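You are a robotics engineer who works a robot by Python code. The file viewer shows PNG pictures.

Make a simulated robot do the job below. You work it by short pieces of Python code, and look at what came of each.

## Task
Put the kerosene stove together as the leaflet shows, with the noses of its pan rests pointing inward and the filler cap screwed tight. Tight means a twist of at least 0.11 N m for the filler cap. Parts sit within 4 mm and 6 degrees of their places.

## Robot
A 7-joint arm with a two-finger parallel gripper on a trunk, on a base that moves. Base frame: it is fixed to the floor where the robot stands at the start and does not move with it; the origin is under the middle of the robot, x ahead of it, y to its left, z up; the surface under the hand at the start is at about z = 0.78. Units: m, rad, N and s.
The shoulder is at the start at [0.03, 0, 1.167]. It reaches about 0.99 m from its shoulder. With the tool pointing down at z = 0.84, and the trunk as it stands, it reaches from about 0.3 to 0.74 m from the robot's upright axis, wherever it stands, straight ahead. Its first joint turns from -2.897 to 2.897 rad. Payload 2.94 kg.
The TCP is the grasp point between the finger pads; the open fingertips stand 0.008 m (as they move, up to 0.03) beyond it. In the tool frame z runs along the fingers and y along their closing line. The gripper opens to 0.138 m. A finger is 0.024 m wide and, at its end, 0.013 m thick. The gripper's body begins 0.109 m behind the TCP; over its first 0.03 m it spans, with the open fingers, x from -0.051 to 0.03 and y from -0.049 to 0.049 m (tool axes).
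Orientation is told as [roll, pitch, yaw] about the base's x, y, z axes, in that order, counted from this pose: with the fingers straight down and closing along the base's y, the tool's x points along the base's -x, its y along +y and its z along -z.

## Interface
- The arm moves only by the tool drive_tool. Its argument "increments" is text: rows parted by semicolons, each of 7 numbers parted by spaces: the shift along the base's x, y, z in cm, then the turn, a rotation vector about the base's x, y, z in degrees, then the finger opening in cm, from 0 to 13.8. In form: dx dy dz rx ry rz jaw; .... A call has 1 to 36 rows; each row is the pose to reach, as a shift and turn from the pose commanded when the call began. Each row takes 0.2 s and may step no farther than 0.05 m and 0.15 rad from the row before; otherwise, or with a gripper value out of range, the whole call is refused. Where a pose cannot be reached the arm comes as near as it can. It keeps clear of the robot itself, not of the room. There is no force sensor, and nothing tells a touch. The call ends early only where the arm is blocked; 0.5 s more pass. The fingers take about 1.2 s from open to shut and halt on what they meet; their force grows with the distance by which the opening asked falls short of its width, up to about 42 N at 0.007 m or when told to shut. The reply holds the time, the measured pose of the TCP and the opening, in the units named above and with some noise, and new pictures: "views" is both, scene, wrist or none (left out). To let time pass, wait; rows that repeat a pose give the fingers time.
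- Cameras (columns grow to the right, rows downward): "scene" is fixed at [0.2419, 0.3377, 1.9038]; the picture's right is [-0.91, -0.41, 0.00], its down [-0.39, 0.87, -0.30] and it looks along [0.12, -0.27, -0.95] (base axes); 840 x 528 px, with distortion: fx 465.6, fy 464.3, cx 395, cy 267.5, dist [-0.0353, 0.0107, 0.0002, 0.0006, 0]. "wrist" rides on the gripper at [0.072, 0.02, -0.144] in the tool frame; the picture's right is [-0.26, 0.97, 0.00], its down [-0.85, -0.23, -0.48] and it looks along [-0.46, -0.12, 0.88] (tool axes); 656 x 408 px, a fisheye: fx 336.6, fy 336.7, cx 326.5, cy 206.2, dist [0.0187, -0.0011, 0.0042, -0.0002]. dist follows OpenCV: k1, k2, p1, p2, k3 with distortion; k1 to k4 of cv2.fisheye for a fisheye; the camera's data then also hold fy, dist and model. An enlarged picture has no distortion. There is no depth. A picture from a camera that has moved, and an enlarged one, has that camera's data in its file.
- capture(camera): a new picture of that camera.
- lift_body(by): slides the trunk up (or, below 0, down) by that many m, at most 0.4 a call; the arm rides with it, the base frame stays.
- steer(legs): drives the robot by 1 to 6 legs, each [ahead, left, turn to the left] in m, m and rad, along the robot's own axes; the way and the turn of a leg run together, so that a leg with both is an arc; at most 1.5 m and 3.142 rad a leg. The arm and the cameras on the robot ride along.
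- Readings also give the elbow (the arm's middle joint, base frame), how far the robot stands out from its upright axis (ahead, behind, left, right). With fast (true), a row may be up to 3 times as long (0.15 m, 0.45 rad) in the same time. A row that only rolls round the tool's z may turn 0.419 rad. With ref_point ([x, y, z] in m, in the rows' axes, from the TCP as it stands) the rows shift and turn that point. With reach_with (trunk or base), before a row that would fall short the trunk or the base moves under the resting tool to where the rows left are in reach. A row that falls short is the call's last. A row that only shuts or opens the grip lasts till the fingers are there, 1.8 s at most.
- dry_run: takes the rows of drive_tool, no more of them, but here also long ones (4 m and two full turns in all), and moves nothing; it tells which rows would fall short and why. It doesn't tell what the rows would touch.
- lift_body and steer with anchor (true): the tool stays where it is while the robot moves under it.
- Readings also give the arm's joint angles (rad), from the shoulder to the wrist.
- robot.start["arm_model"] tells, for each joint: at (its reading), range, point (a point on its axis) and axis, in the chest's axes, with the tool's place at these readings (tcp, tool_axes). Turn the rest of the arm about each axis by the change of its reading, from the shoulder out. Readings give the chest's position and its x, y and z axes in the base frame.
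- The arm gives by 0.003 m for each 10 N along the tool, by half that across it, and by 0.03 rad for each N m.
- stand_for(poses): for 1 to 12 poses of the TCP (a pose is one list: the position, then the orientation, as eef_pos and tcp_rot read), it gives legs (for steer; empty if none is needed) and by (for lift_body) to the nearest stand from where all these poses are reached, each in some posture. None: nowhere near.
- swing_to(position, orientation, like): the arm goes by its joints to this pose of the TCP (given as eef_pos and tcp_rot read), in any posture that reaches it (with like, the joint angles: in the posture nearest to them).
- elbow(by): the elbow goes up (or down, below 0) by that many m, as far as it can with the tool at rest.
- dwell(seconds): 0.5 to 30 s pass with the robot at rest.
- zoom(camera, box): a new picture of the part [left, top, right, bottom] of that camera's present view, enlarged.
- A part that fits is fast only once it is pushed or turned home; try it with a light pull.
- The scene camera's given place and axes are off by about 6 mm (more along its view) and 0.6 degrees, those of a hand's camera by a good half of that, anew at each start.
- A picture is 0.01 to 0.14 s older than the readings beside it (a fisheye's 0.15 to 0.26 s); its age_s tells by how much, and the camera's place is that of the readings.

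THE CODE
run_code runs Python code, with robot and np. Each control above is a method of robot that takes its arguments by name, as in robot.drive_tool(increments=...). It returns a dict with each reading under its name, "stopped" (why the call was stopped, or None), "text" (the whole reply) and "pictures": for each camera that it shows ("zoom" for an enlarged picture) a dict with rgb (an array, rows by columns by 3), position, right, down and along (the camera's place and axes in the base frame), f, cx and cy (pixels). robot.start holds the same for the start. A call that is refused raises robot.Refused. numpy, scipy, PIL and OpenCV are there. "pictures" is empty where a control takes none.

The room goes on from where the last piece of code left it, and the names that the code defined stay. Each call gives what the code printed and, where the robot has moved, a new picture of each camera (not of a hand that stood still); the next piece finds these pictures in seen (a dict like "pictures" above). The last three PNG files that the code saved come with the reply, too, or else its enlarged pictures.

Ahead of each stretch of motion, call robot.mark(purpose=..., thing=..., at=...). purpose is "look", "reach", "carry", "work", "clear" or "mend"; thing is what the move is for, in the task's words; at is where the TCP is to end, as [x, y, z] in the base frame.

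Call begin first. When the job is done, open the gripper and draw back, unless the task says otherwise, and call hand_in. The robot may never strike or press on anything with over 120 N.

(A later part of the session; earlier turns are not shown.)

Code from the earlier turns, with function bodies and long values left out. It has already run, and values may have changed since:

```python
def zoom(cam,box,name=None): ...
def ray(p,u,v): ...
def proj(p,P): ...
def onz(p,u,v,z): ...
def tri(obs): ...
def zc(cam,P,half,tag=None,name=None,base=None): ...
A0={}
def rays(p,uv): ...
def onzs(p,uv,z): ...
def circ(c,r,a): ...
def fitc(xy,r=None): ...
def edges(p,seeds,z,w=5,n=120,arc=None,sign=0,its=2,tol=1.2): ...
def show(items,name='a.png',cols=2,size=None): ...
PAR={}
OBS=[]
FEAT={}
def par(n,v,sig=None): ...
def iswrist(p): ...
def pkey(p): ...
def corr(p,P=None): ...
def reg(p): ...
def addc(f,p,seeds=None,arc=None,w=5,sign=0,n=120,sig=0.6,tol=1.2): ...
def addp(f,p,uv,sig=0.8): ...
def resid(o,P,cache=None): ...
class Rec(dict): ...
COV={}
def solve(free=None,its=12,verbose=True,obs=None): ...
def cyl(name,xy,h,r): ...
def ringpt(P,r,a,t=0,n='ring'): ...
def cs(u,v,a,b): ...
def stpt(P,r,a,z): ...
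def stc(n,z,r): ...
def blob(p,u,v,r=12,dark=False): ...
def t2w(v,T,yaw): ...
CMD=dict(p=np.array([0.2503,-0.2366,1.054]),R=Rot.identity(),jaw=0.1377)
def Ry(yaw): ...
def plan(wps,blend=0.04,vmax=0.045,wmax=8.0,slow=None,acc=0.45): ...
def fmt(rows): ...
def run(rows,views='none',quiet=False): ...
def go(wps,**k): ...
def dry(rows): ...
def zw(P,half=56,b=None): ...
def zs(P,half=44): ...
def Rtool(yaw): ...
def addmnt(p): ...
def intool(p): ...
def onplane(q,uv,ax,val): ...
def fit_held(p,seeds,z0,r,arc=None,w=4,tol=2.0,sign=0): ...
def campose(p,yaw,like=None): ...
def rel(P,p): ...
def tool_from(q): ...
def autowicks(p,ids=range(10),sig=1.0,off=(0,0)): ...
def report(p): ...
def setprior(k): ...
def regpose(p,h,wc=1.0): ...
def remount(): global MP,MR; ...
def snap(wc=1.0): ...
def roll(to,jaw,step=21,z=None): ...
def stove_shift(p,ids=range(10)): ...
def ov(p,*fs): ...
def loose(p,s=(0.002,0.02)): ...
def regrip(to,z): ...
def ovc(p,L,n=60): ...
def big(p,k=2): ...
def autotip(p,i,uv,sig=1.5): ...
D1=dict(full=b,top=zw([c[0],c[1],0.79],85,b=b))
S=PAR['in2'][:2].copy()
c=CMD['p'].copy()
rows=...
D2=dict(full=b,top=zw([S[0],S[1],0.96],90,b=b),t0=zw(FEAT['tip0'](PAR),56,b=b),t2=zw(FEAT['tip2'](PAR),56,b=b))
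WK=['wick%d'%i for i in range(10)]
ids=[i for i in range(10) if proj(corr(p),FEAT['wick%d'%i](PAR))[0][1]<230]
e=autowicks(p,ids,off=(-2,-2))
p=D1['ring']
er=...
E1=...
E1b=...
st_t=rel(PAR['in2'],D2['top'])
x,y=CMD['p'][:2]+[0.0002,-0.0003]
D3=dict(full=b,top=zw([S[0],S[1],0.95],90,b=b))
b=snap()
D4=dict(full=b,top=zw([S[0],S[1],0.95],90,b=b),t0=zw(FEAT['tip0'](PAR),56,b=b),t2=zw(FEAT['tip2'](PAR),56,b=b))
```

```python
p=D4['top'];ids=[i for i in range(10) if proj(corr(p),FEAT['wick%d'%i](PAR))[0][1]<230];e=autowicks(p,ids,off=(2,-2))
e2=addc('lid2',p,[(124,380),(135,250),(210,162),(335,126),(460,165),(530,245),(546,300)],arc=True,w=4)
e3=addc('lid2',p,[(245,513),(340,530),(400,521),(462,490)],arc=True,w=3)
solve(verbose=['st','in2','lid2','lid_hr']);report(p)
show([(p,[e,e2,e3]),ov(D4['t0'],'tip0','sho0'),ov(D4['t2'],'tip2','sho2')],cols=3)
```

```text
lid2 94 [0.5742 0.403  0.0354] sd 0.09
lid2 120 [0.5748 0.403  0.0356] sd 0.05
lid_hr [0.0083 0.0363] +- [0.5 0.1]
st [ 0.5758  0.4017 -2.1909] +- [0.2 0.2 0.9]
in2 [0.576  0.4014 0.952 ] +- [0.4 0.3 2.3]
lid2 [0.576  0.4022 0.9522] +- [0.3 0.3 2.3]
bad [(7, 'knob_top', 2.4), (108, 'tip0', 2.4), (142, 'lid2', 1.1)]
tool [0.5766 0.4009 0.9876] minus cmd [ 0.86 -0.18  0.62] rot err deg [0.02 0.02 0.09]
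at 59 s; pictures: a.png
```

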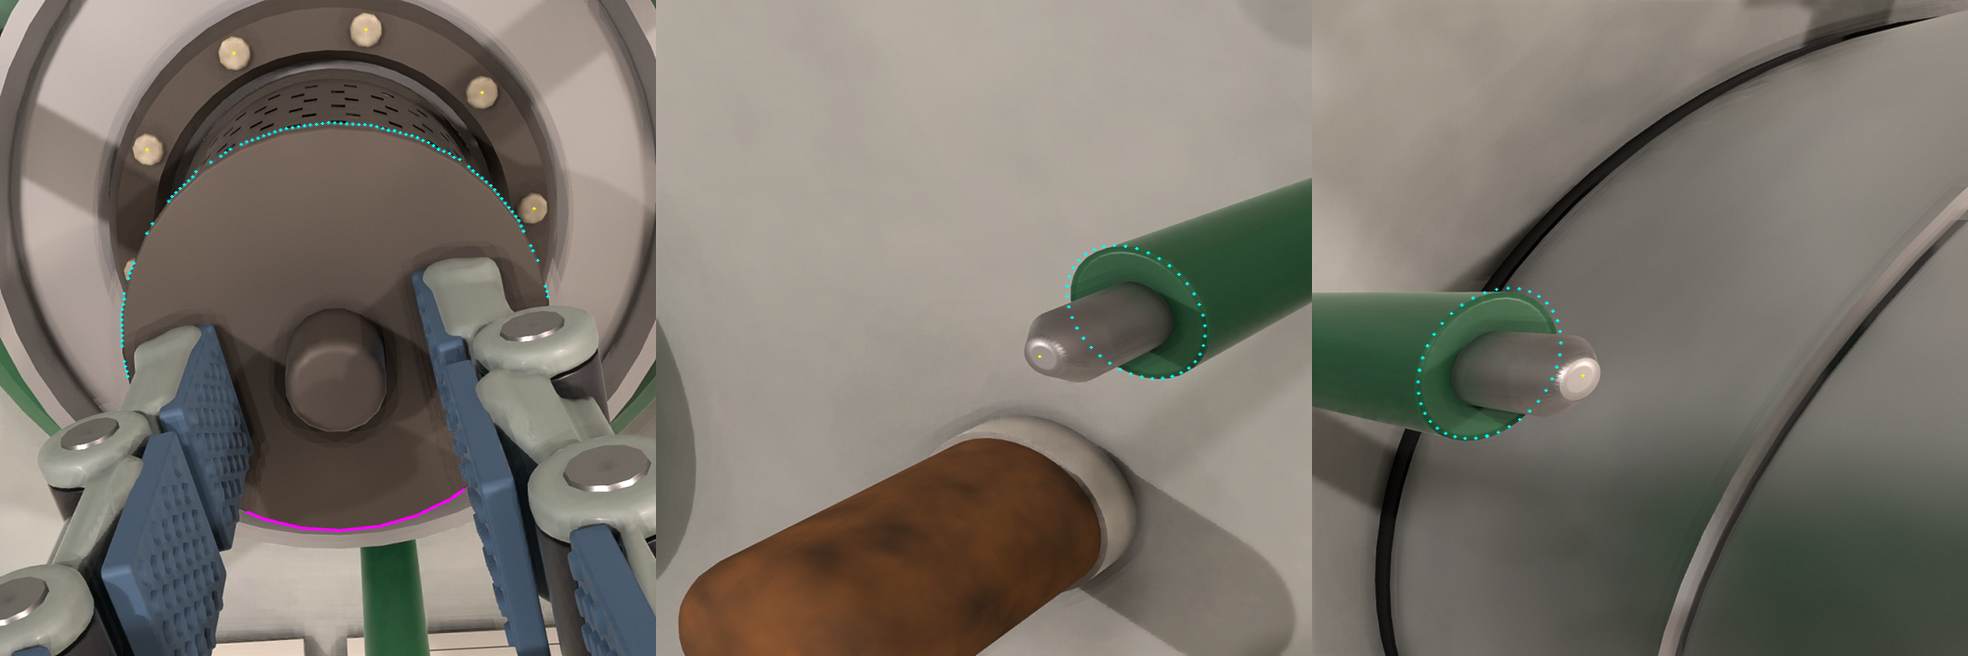

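```python
OBS.pop(142)
P_=CMD['p'].copy();c=PAR['outer'];print(c,COV['outer'])
robot.mark(purpose='reach',thing='outer perforated sleeve',at=[c[0],c[1],0.869])
rows=plan([(P_[0],P_[1],1.06,0,0.034),(0.555,0.23,1.06,-5,0.06),(c[0],c[1],0.97,-25,0.13),(c[0],c[1],0.869,-25,0.13)],blend=[0.04,0.08,0.06],slow=(0.02,0.02))
rows=np.vstack([rows,[c[0],c[1],0.869,-25,0.101]])
dry(rows);run(rows)
b=snap();E1_=dict(full=b,top=zw([c[0],c[1],0.86],135,b=b))
show([ov(E1_['top'],'outer_top','outer_bot')])
```

```text
[ 0.4842 -0.3558] [0.0005 0.0004]
every row is in reach
n 24 t 65.4 eef [0.4853, -0.3548, 0.8687] err [ 1.1  1.  -0.3] rot [  0.     0.06 -25.1 ] w 0.1066 q [0.527, 1.047, -0.564, 1.318, 0.604, 0.948, -0.778] chest z 1.1675
at 65 s; pictures: scene, wrist, a.png
```

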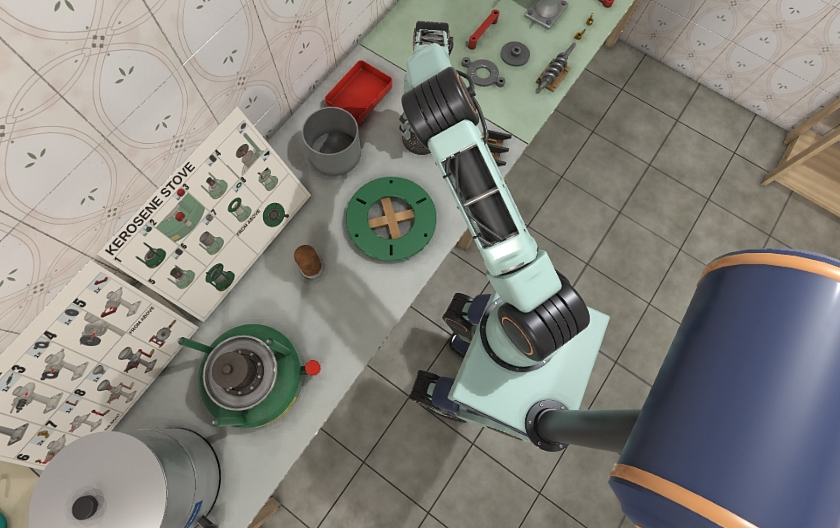

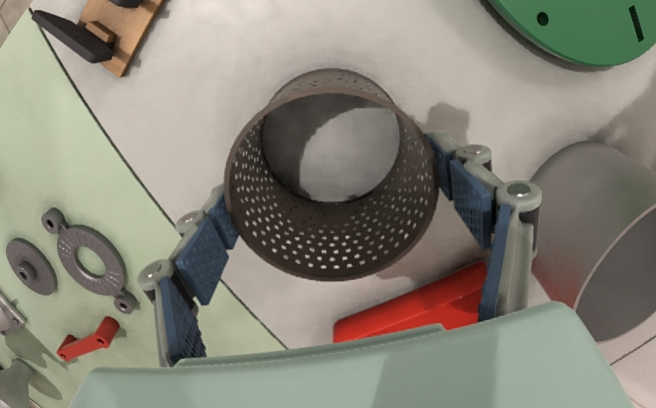

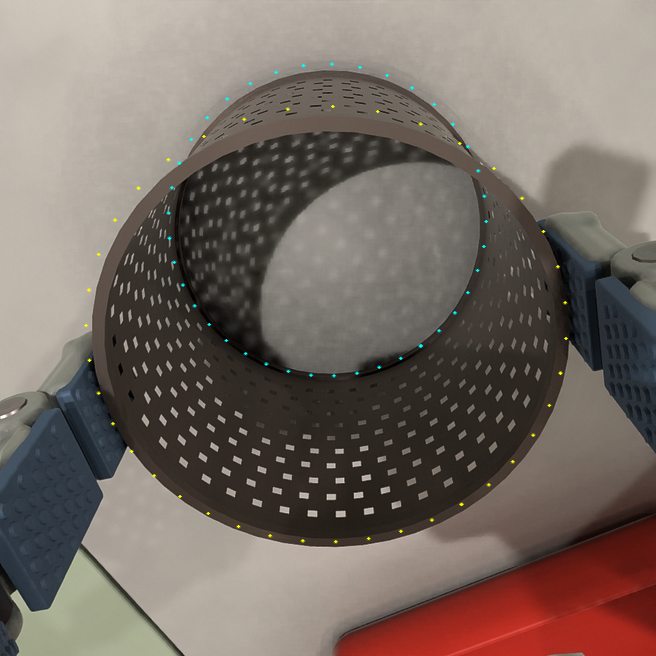

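```python
E1_['drum']=zoom('wrist',[486,130,656,350]);E1_['rest']=zoom('wrist',[20,0,170,100]);E1_['h0']=zw(FEAT['hole0'](PAR)[:3],56,b=b);E1_['s']=zs([0.576,0.40,0.93],56)
E,hh=fit_held(E1_['top'],[(93,330),(330,114),(569,325),(334,546)],-0.001,0.0533,w=4)
Eb,hb=fit_held(E1_['top'],[(215,125),(270,84),(332,71),(400,86),(450,125)],0.091,0.0533,w=3,arc=True)
S=PAR['st'][:2].copy();c=CMD['p'].copy()
off=Rtool(-5.5)@np.r_[hh[:2],0];T_=S-off[:2];print(T_)
robot.mark(purpose='carry',thing='outer perforated sleeve',at=[T_[0],T_[1],0.973])
rows=plan([(c[0],c[1],0.97,-25,0.101),(0.55,0.15,1.13,-10,0.101),(T_[0],T_[1],1.13,-5.5,0.101),(T_[0],T_[1],0.998,-5.5,0.101)],blend=[0.06,0.1,0.03],slow=(0.01,0.007))
print(rows[:,:3]);dry(rows)
show([(E1_['top'],[E,Eb]),ov(E1_['s'],'lid2'),ov(E1_['drum'],'drum_top','drum_bot'),(E1_['rest'],[])])
```

```text
held: at z0 [-0.0015  0.      0.053 ] with r [-0.0019 -0.0001 -0.0003] sd 0.07
held: at z0 [-0.0017  0.      0.0531] with r [-0.0019 -0.0001  0.0918] sd 0.04
[0.5739 0.402 ]
[[ 0.4842 -0.3558  0.8792]
 [ 0.4842 -0.3558  0.9085]
 [ 0.4854 -0.3471  0.9503]
 [ 0.4893 -0.3168  0.9805]
 [ 0.4946 -0.276   0.9953]
 [ 0.5    -0.2346  1.0084]
 [ 0.5054 -0.1932  1.0214]
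 [ 0.5108 -0.1518  1.0345]
 [ 0.5161 -0.1104  1.0476]
 [ 0.5215 -0.069   1.0607]
 [ 0.5269 -0.0276  1.0738]
 [ 0.5323  0.0138  1.0869]
 [ 0.5377  0.0552  1.1   ]
 [ 0.5429  0.097   1.1117]
 [ 0.548   0.1396  1.1206]
 [ 0.5527  0.1827  1.1265]
 [ 0.5572  0.2261  1.1295]
 [ 0.5614  0.2696  1.13  ]
 [ 0.5655  0.3132  1.13  ]
 [ 0.5696  0.3567  1.13  ]
 [ 0.5734  0.397   1.1194]
 [ 0.5739  0.402   1.0766]
 [ 0.5739  0.402   1.0357]
 [ 0.5739  0.402   1.012 ]
 [ 0.5739  0.402   1.0038]
 [ 0.5739  0.402   0.998 ]]
every row is in reach
at 65 s; pictures: scene, wrist, a.png
```

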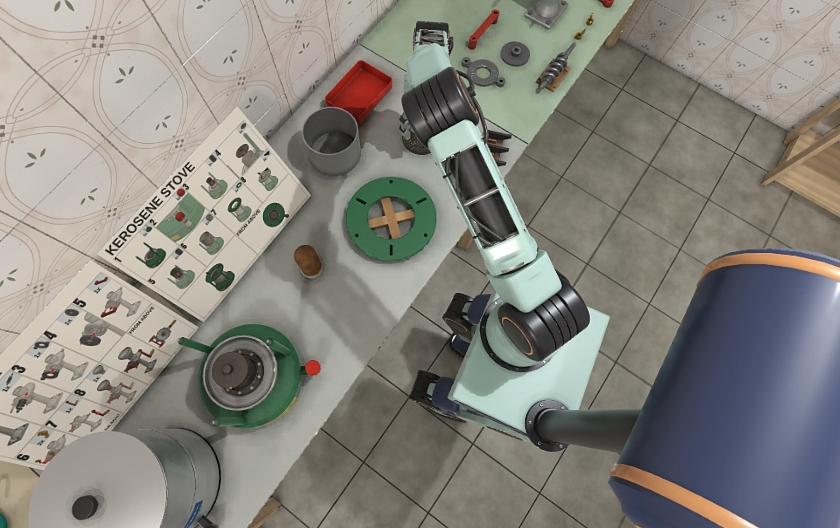

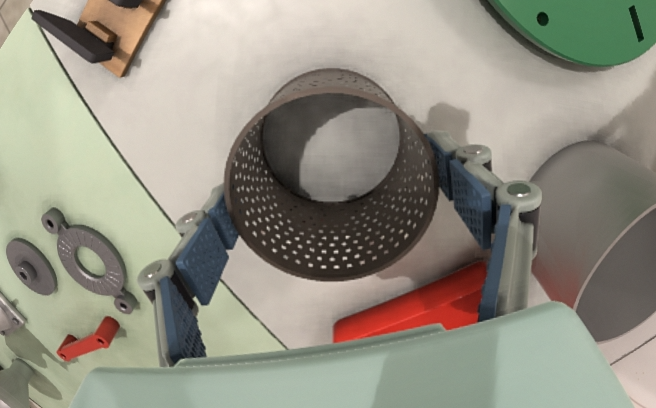

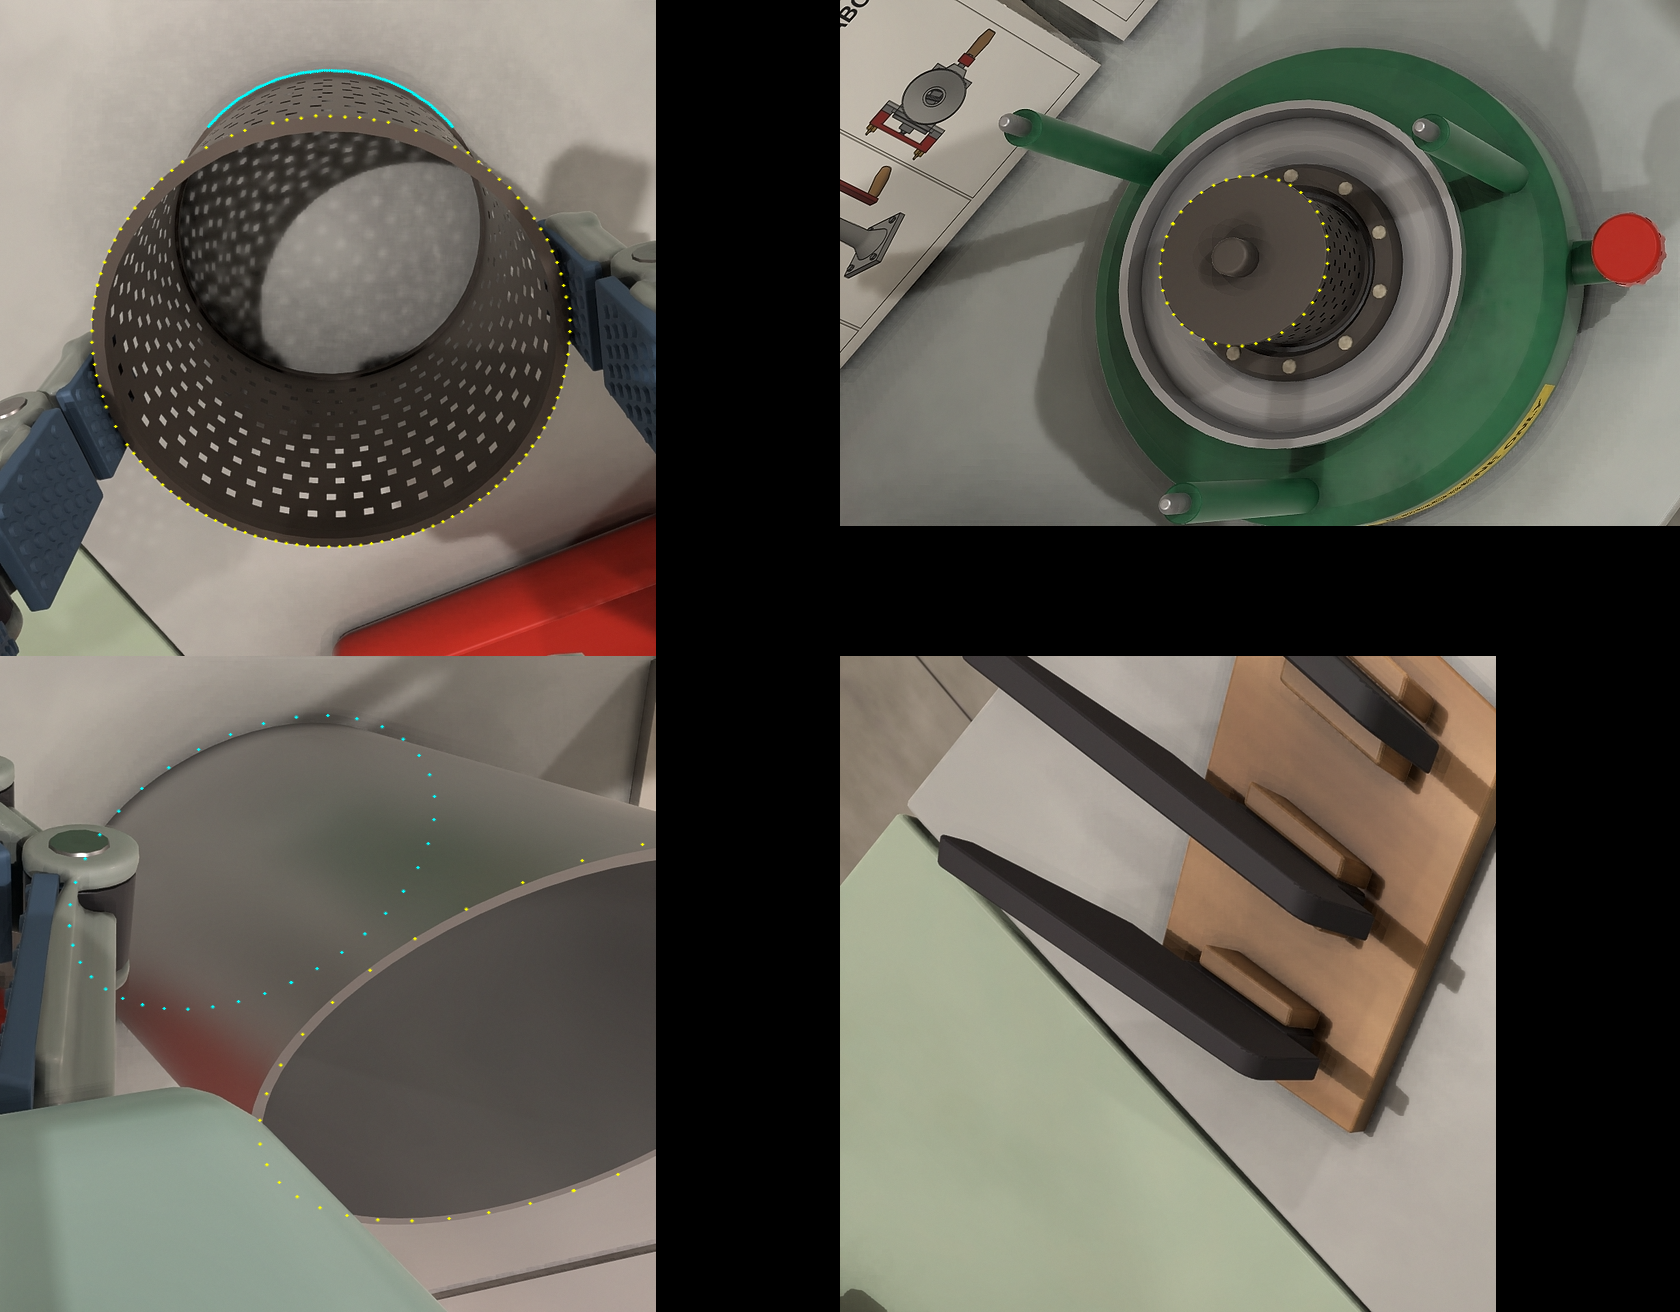

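```python
run(rows)
b=snap();E2_=dict(full=b,top=zw([S[0],S[1],0.97],135,b=b),bot=zw([S[0]-0.04,S[1],0.89],70,b=b),t0=zw(FEAT['tip0'](PAR),56,b=b),t2=zw(FEAT['tip2'](PAR),56,b=b))
show([ov(E2_['top'],'lid2'),ov(E2_['bot'],*WK),ov(E2_['t0'],'tip0','sho0'),ov(E2_['t2'],'tip2','sho2')])
```

```text
n 26 t 71.1 eef [0.5742, 0.4017, 0.9986] err [ 0.3 -0.3  0.6] rot [ 0.    0.06 -5.61] w 0.1066 q [-0.853, 0.726, -0.457, 1.442, 0.342, 1.056, 0.424] chest z 1.1675
at 71 s; pictures: scene, wrist, a.png
```

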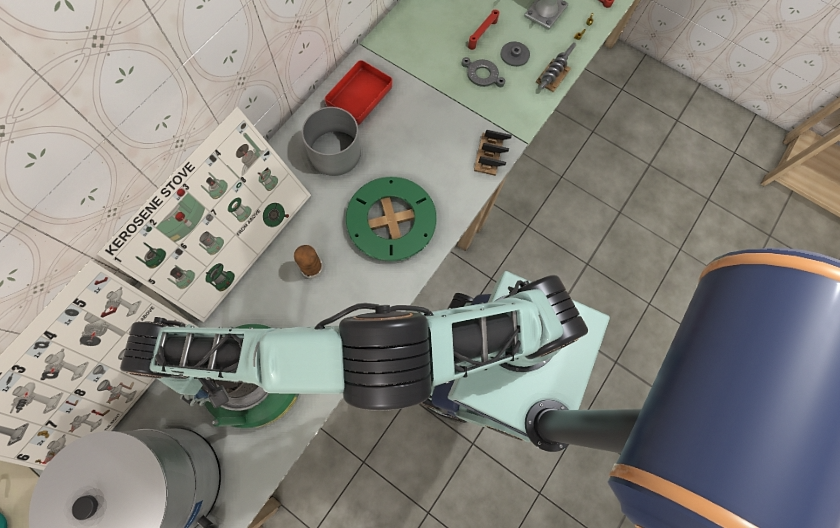

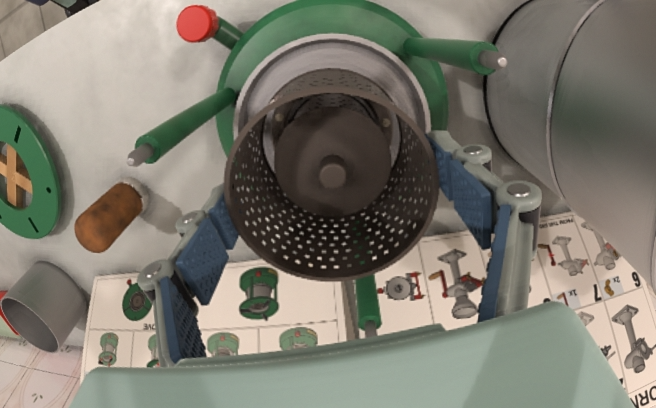

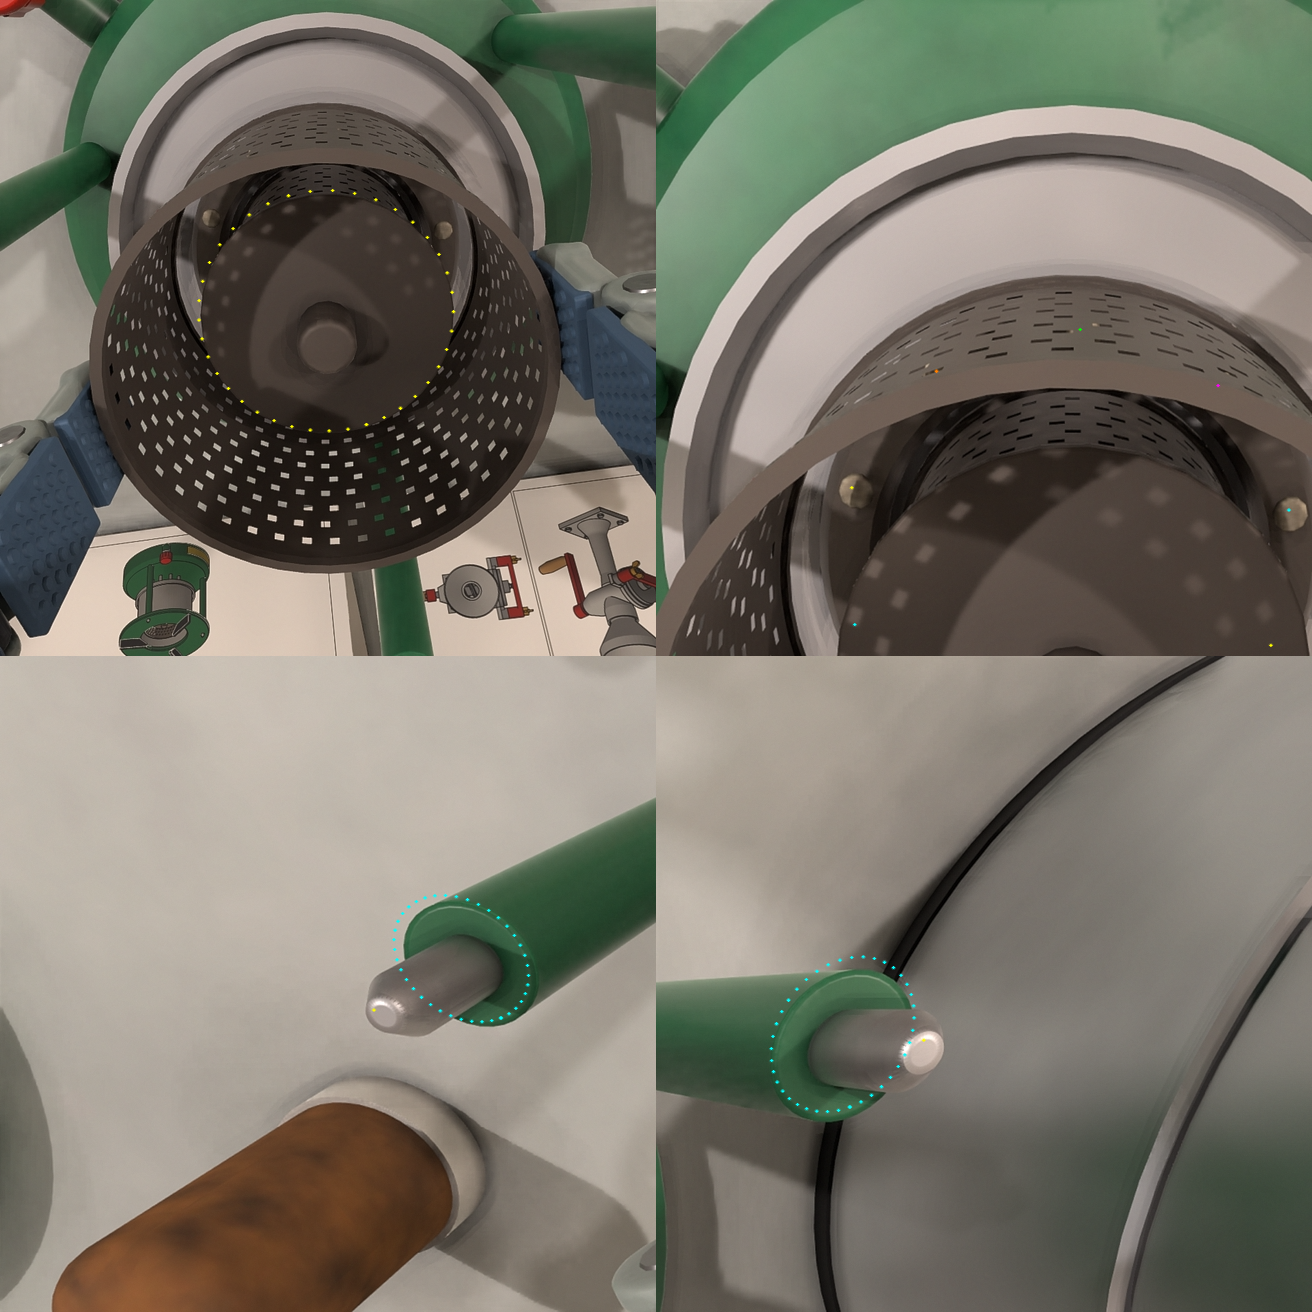

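```python
addp('tip0',E2_['t0'],(384,356),1.5);addp('tip2',E2_['t2'],(266,396),1.5)
p=E2_['bot'];ids=[i for i in range(10) if 470<proj(corr(p),FEAT['wick%d'%i](PAR))[0][1]<530];e=autowicks(p,ids,off=(2,4),sig=2)
e0=addc('sho0',E2_['t0'],[(405,295),(415,255),(450,243),(510,275),(537,330),(500,370),(458,357)],arc=True,w=4,sig=1.2,tol=2)
e2=addc('sho2',E2_['t2'],[(255,350),(240,322),(205,313),(135,355),(119,420),(165,465),(225,437)],arc=True,w=4,sig=1.2,tol=2)
solve(verbose=['st']);report(p)
E,hh=fit_held(E2_['top'],[(90,360),(326,145),(562,350),(330,572)],-0.001,0.0533,w=4)
Eb,hb=fit_held(E2_['bot'],[(200,395),(300,305),(430,275),(550,300),(640,375)],0.091,0.0533,w=4,arc=True)
st_t=rel([*PAR['st'][:2],0.885],p);print('seat in tool',st_t)
show([(E2_['top'],[E]),(p,[e,Eb]),(E2_['t0'],[e0]),(E2_['t2'],[e2])])
```

```text
sho0 118 [0.5187 0.3211 0.008 ] sd 0.09
sho2 105 [0.5356 0.4925 0.008 ] sd 0.08
st [ 0.5759  0.4017 -2.1915] +- [0.2 0.2 0.9]
bad [(7, 'knob_top', 2.3), (108, 'tip0', 2.3), (145, 'wick0', 8.6)]
tool [0.5731 0.4019 0.9988] minus cmd [-0.84 -0.08  0.78] rot err deg [-0.02  0.06 -0.01]
held: at z0 [-0.0013  0.      0.0531] with r [-0.0017 -0.0001 -0.0004] sd 0.13
held: at z0 [-0.0015  0.0033  0.0522] with r [-0.0031  0.0029  0.096 ] sd 0.18
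seat in tool [-0.003   0.0001  0.1138]
at 71 s; pictures: a.png
```

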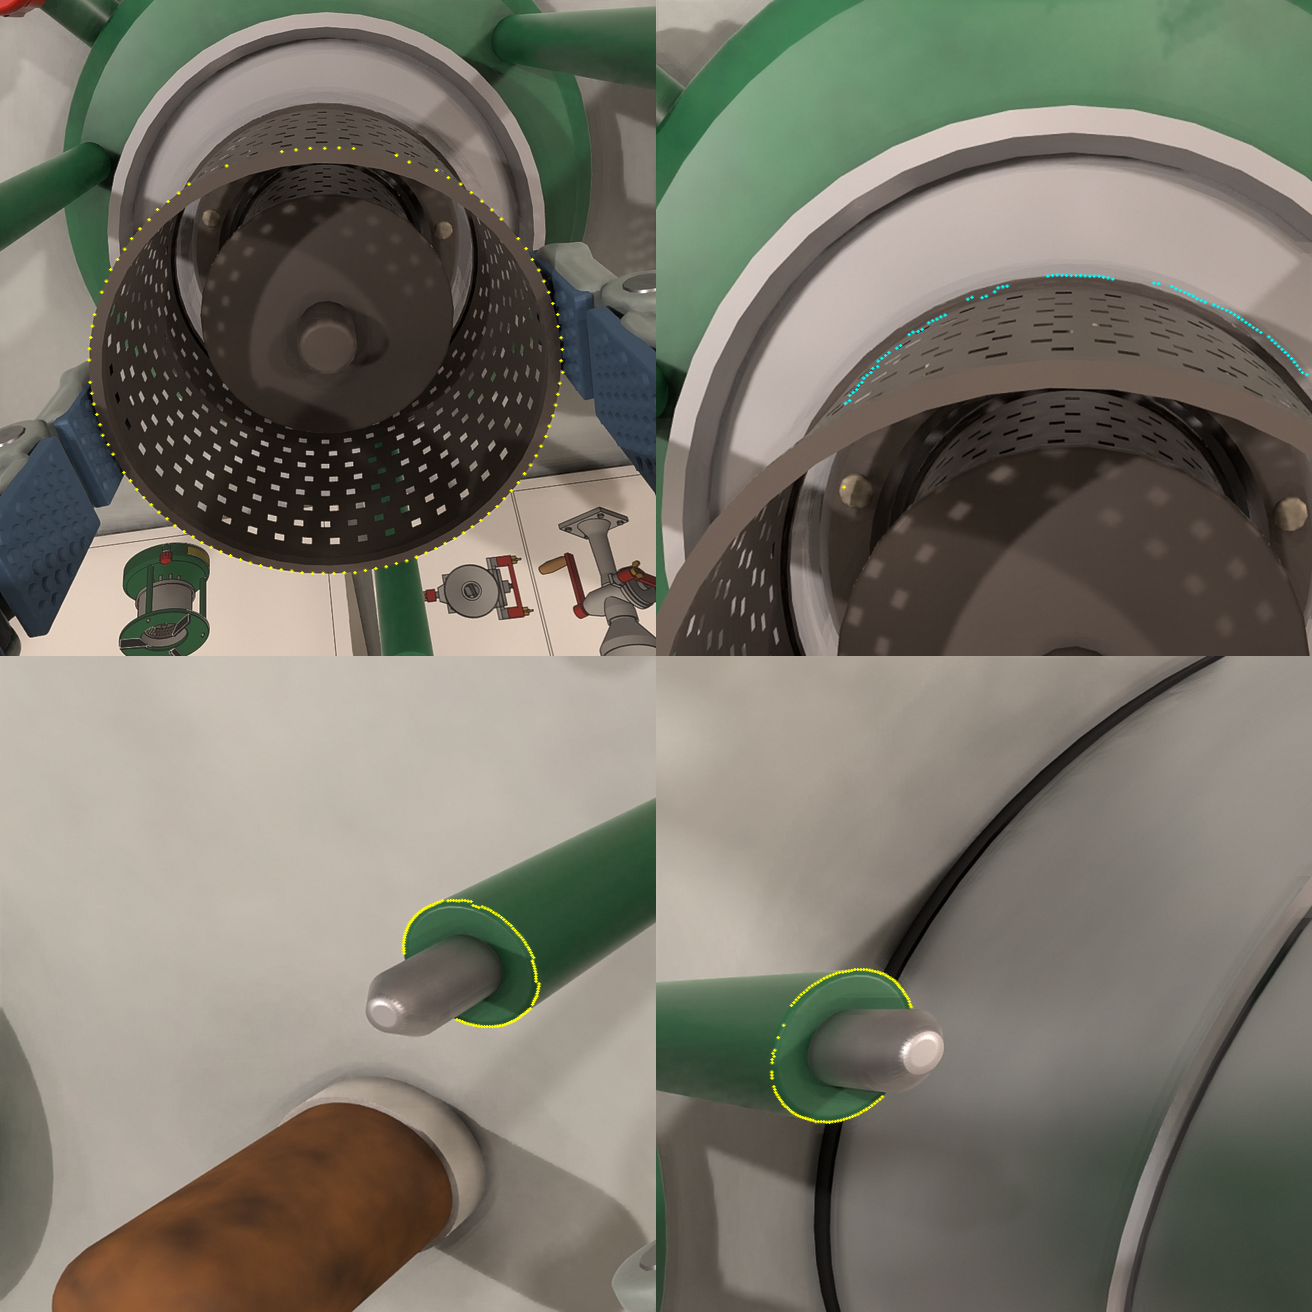

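```python
OBS.pop(145)
t=intool(E2_['bot']);sd=proj(t,circ([-0.0018,0,0.0915],0.0533,np.radians([-25,-5,15,35,55])))
Eb,hb=fit_held(E2_['bot'],sd,0.0915,0.0533,w=5,arc=True,sign=1)
X=onzs(t,Eb,0.0915);cb,_=fitc(X[:,:2],0.0533);print(cb)
d=Rtool(CMD['yaw'])@(st_t-np.r_[cb[:2],0]);print(d)
show([(E2_['bot'],[Eb])])
assert np.hypot(*d[:2])<0.003
x,y=CMD['p'][:2]+d[:2]
robot.mark(purpose='carry',thing='outer perforated sleeve',at=[x,y,0.972])
go([(x,y,0.992,-5.5,0.101),(x,y,0.972,-5.5,0.101)],vmax=0.008,blend=0.004)
robot.mark(purpose='clear',thing='outer perforated sleeve',at=[x,y,0.972])
run([[x,y,0.972,-5.5,0.123]])
b=snap();E3=dict(full=b,top=zw([S[0],S[1],0.96],135,b=b),t0=zw(FEAT['tip0'](PAR),56,b=b),t2=zw(FEAT['tip2'](PAR),56,b=b))
par('out2',[S[0],S[1],0.9735]);FEAT['out2']=lambda P:np.r_[P['out2'],P['outer_hr'][1]]
show([ov(E3['top'],'out2','lid2'),ov(E3['t0'],'tip0','sho0'),ov(E3['t2'],'tip2','sho2')],'b.png',cols=3)
```

```text
held: at z0 [-0.0016 -0.      0.0531] with r [-0.0019 -0.0001  0.0925] sd 0.05
[-0.0018 -0.0001  0.053 ]
[ 0.0012  0.0001 -0.1138]
n 6 t 72.5 eef [0.5758, 0.4031, 0.9736] err [0.7 1.  1.6] rot [-0.11  0.06 -5.61] w 0.1066 q [-0.841, 0.766, -0.44, 1.447, 0.356, 1.009, 0.415] chest z 1.1676
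n 1 t 73.1 eef [0.5757, 0.404, 0.972] err [0.6 1.9 0. ] rot [ 0.    0.06 -5.61] w 0.123 q [-0.841, 0.766, -0.438, 1.45, 0.358, 1.004, 0.414] chest z 1.1675
at 73 s; pictures: scene, wrist, a.png, b.png
```

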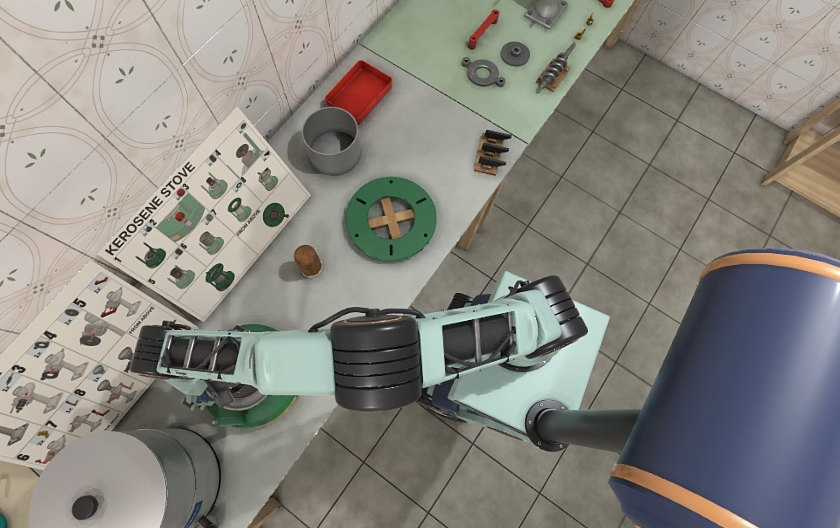

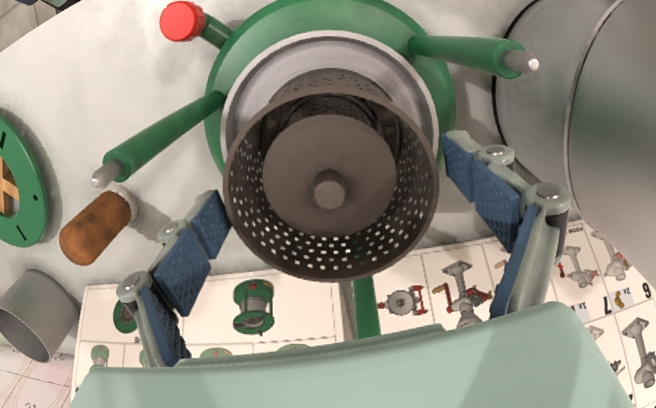

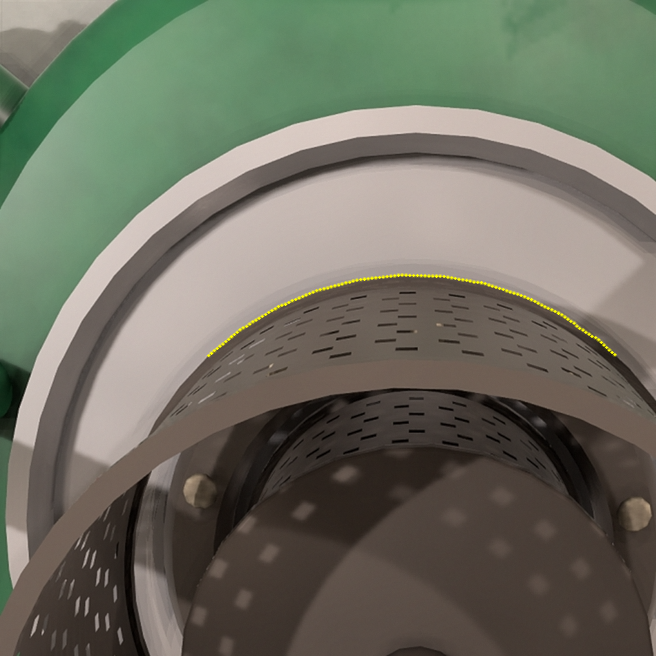

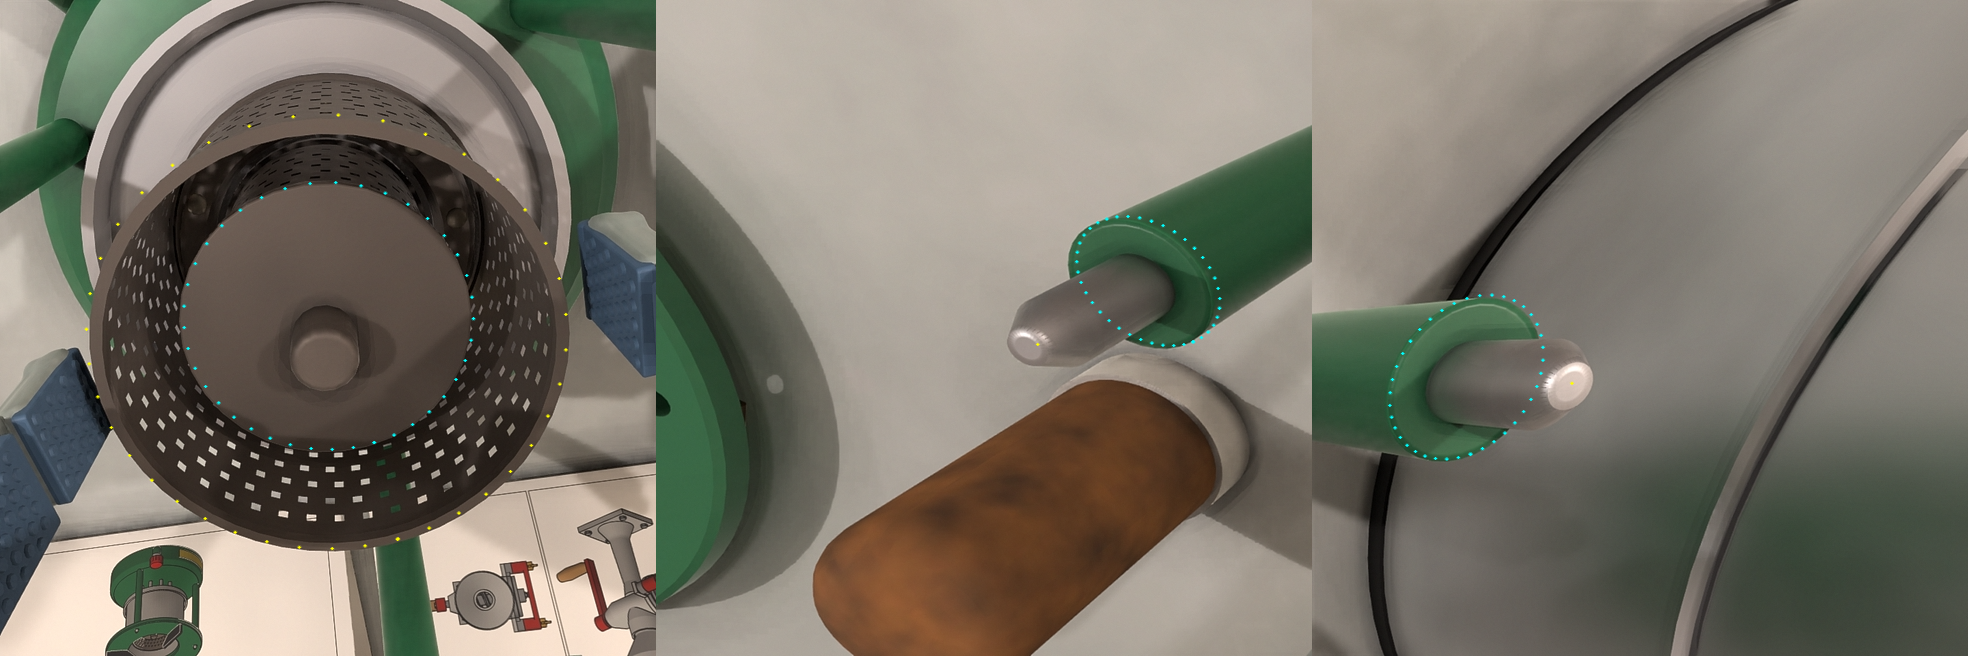

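```python
addp('tip0',E3['t0'],(371,345),1.5);addp('tip2',E3['t2'],(256,385),1.5)
e0=addc('sho0',E3['t0'],[(414,275),(422,233),(462,216),(530,250),(558,305),(520,347),(468,333)],arc=True,w=4,sig=1.2,tol=2)
e2=addc('sho2',E3['t2'],[(230,338),(215,306),(175,295),(98,340),(78,410),(125,460),(190,430)],arc=True,w=4,sig=1.2,tol=2)
e=addc('out2',E3['top'],[(90,340),(328,116),(569,335),(330,551)],w=4)
p=E1_['drum']
e3=addc('drum_top',p,[(650,192),(520,232),(380,308),(290,380),(255,450)],arc=True,w=4,sig=1.0);e4=addc('drum_top',p,[(365,563),(430,568),(540,545),(650,500)],arc=True,w=3,sig=1.0)
e5=addc('drum_bot',p,[(122,157),(190,103),(260,73),(340,67)],arc=True,w=4,sig=1.5)
e6=addc('hole0',E1_['h0'],w=14,n=40,sign=1)
par('drum_i',0.0675);FEAT['drum_in']=lambda P:np.r_[P['drum'],P['tz'][0]+P['drum_hr'][0],P['drum_i']]
e7=addc('drum_in',A0['drum'],[(261,205),(410,79),(549,200),(405,329)],w=2.5,sign=1)
solve(verbose=['st','out2','drum','drum_hr','drum_i','tz','outer_hr','ring'])
show([(E3['top'],[e]),(p,[e3,e4,e5]),(E1_['h0'],[e6]),(A0['drum'],[e7])])
```

```text
sho0 117 [0.5178 0.3194 0.0081] sd 0.11
sho2 108 [0.5347 0.4923 0.0081] sd 0.09
out2 106 [0.5766 0.4021 0.0532] sd 0.08
drum_top 120 [ 0.6805 -0.2142  0.0705] sd 0.04
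drum_top 106 [ 0.6809 -0.2144  0.0704] sd 0.07
drum_bot 119 [ 0.6779 -0.2139  0.0675] sd 0.23
hole0 40 [ 0.4982 -0.1852  0.0049] sd 0.03
drum_in 120 [ 0.6804 -0.2111  0.0673] sd 0.05
tz [0.7776] +- [2.2]
outer_hr [0.0921 0.0532] +- [0.2 0.1]
drum [ 0.681  -0.2119] +- [0.4 0.3]
drum_hr [0.106  0.0709] +- [0.3 0.1]
ring [ 0.4543 -0.0931  0.8055 -1.1267] +- [0.3 0.3 2.2 0.8]
st [ 0.5758  0.4018 -2.1908] +- [0.2 0.2 0.7]
out2 [0.5765 0.4028 0.9733] +- [0.3 0.2 2.3]
drum_i [0.0674] +- [0.1]
bad [(7, 'knob_top', 2.4), (108, 'tip0', 2.3)]
at 73 s; pictures: a.png
```

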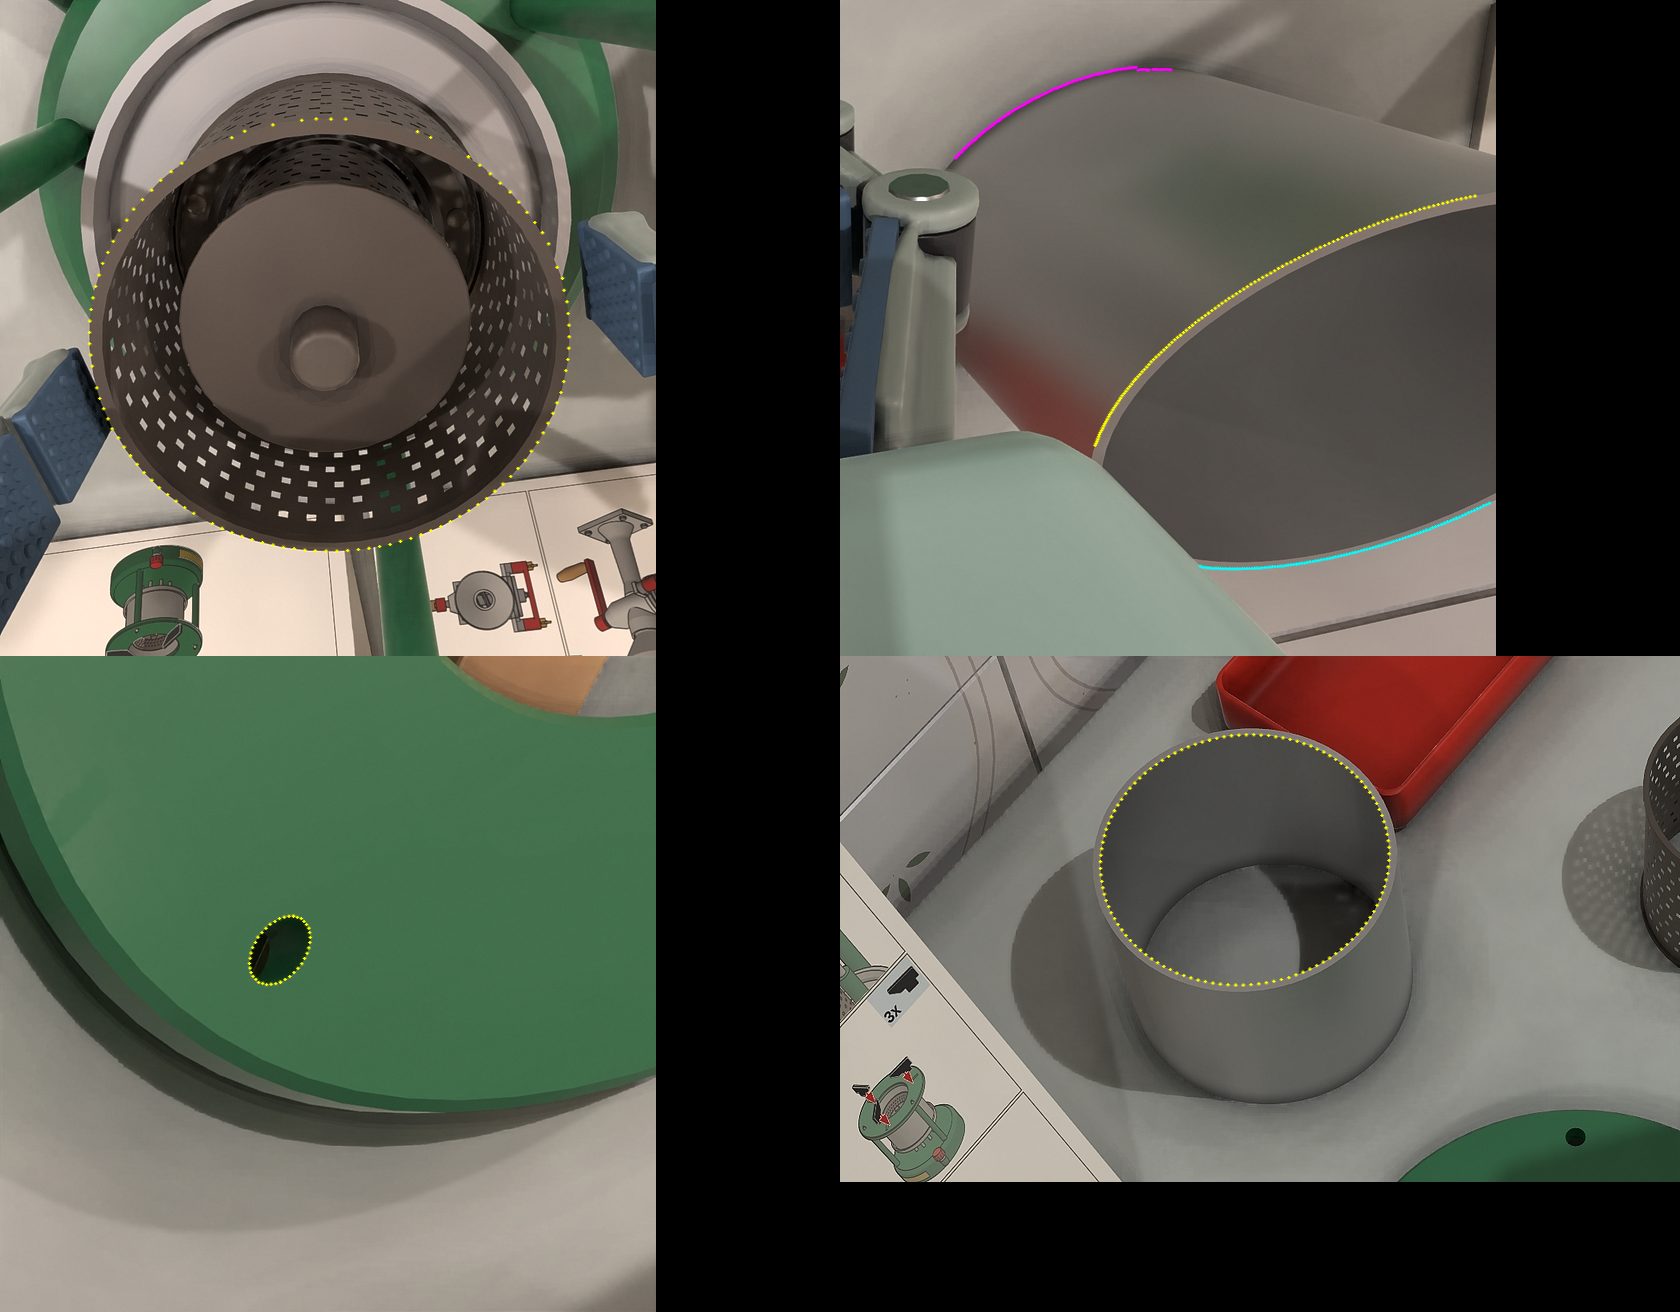

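```python
P_=CMD['p'].copy();c=PAR['drum'];yw=35
g=c+0.0686*np.array([np.cos(np.radians(yw+90)),np.sin(np.radians(yw+90))])
robot.mark(purpose='reach',thing='drum',at=[g[0],g[1],0.9016])
rows=plan([(P_[0],P_[1],1.065,-5.5,0.123),(0.595,0.24,1.065,3,0.09),(g[0],g[1],0.99,yw,0.03),(g[0],g[1],0.9016,yw,0.026)],blend=[0.03,0.08,0.05],slow=(0.02,0.012))
rows=np.vstack([rows,[g[0],g[1],0.9016,yw,0.0]])
print(rows[:6]);dry(rows);run(rows)
b=snap();F1=dict(full=b,top=zoom('wrist',[20,50,380,408]),s=zs([c[0],c[1],0.86],50))
show([ov(F1['top'],'drum_top','drum_bot'),ov(F1['s'],'drum_top','drum_bot')])
```

```text
[[ 0.5751  0.4021  0.982  -5.5     0.123 ]
 [ 0.5751  0.4021  1.0107 -5.5     0.123 ]
 [ 0.5756  0.3982  1.0527 -5.2985  0.1222]
 [ 0.5803  0.3595  1.065  -3.267   0.1143]
 [ 0.5856  0.3165  1.065  -1.0107  0.1056]
 [ 0.5908  0.2736  1.0638  1.425   0.0972]]
every row is in reach
n 21 t 78.1 eef [0.6434, -0.1544, 0.9012] err [ 1.8  1.3 -0.4] rot [ 0.11  0.   35.12] w 0.0029 q [0.229, 0.955, -0.353, 1.286, 0.351, 0.962, -1.257] chest z 1.1652
at 78 s; pictures: scene, wrist, a.png
```

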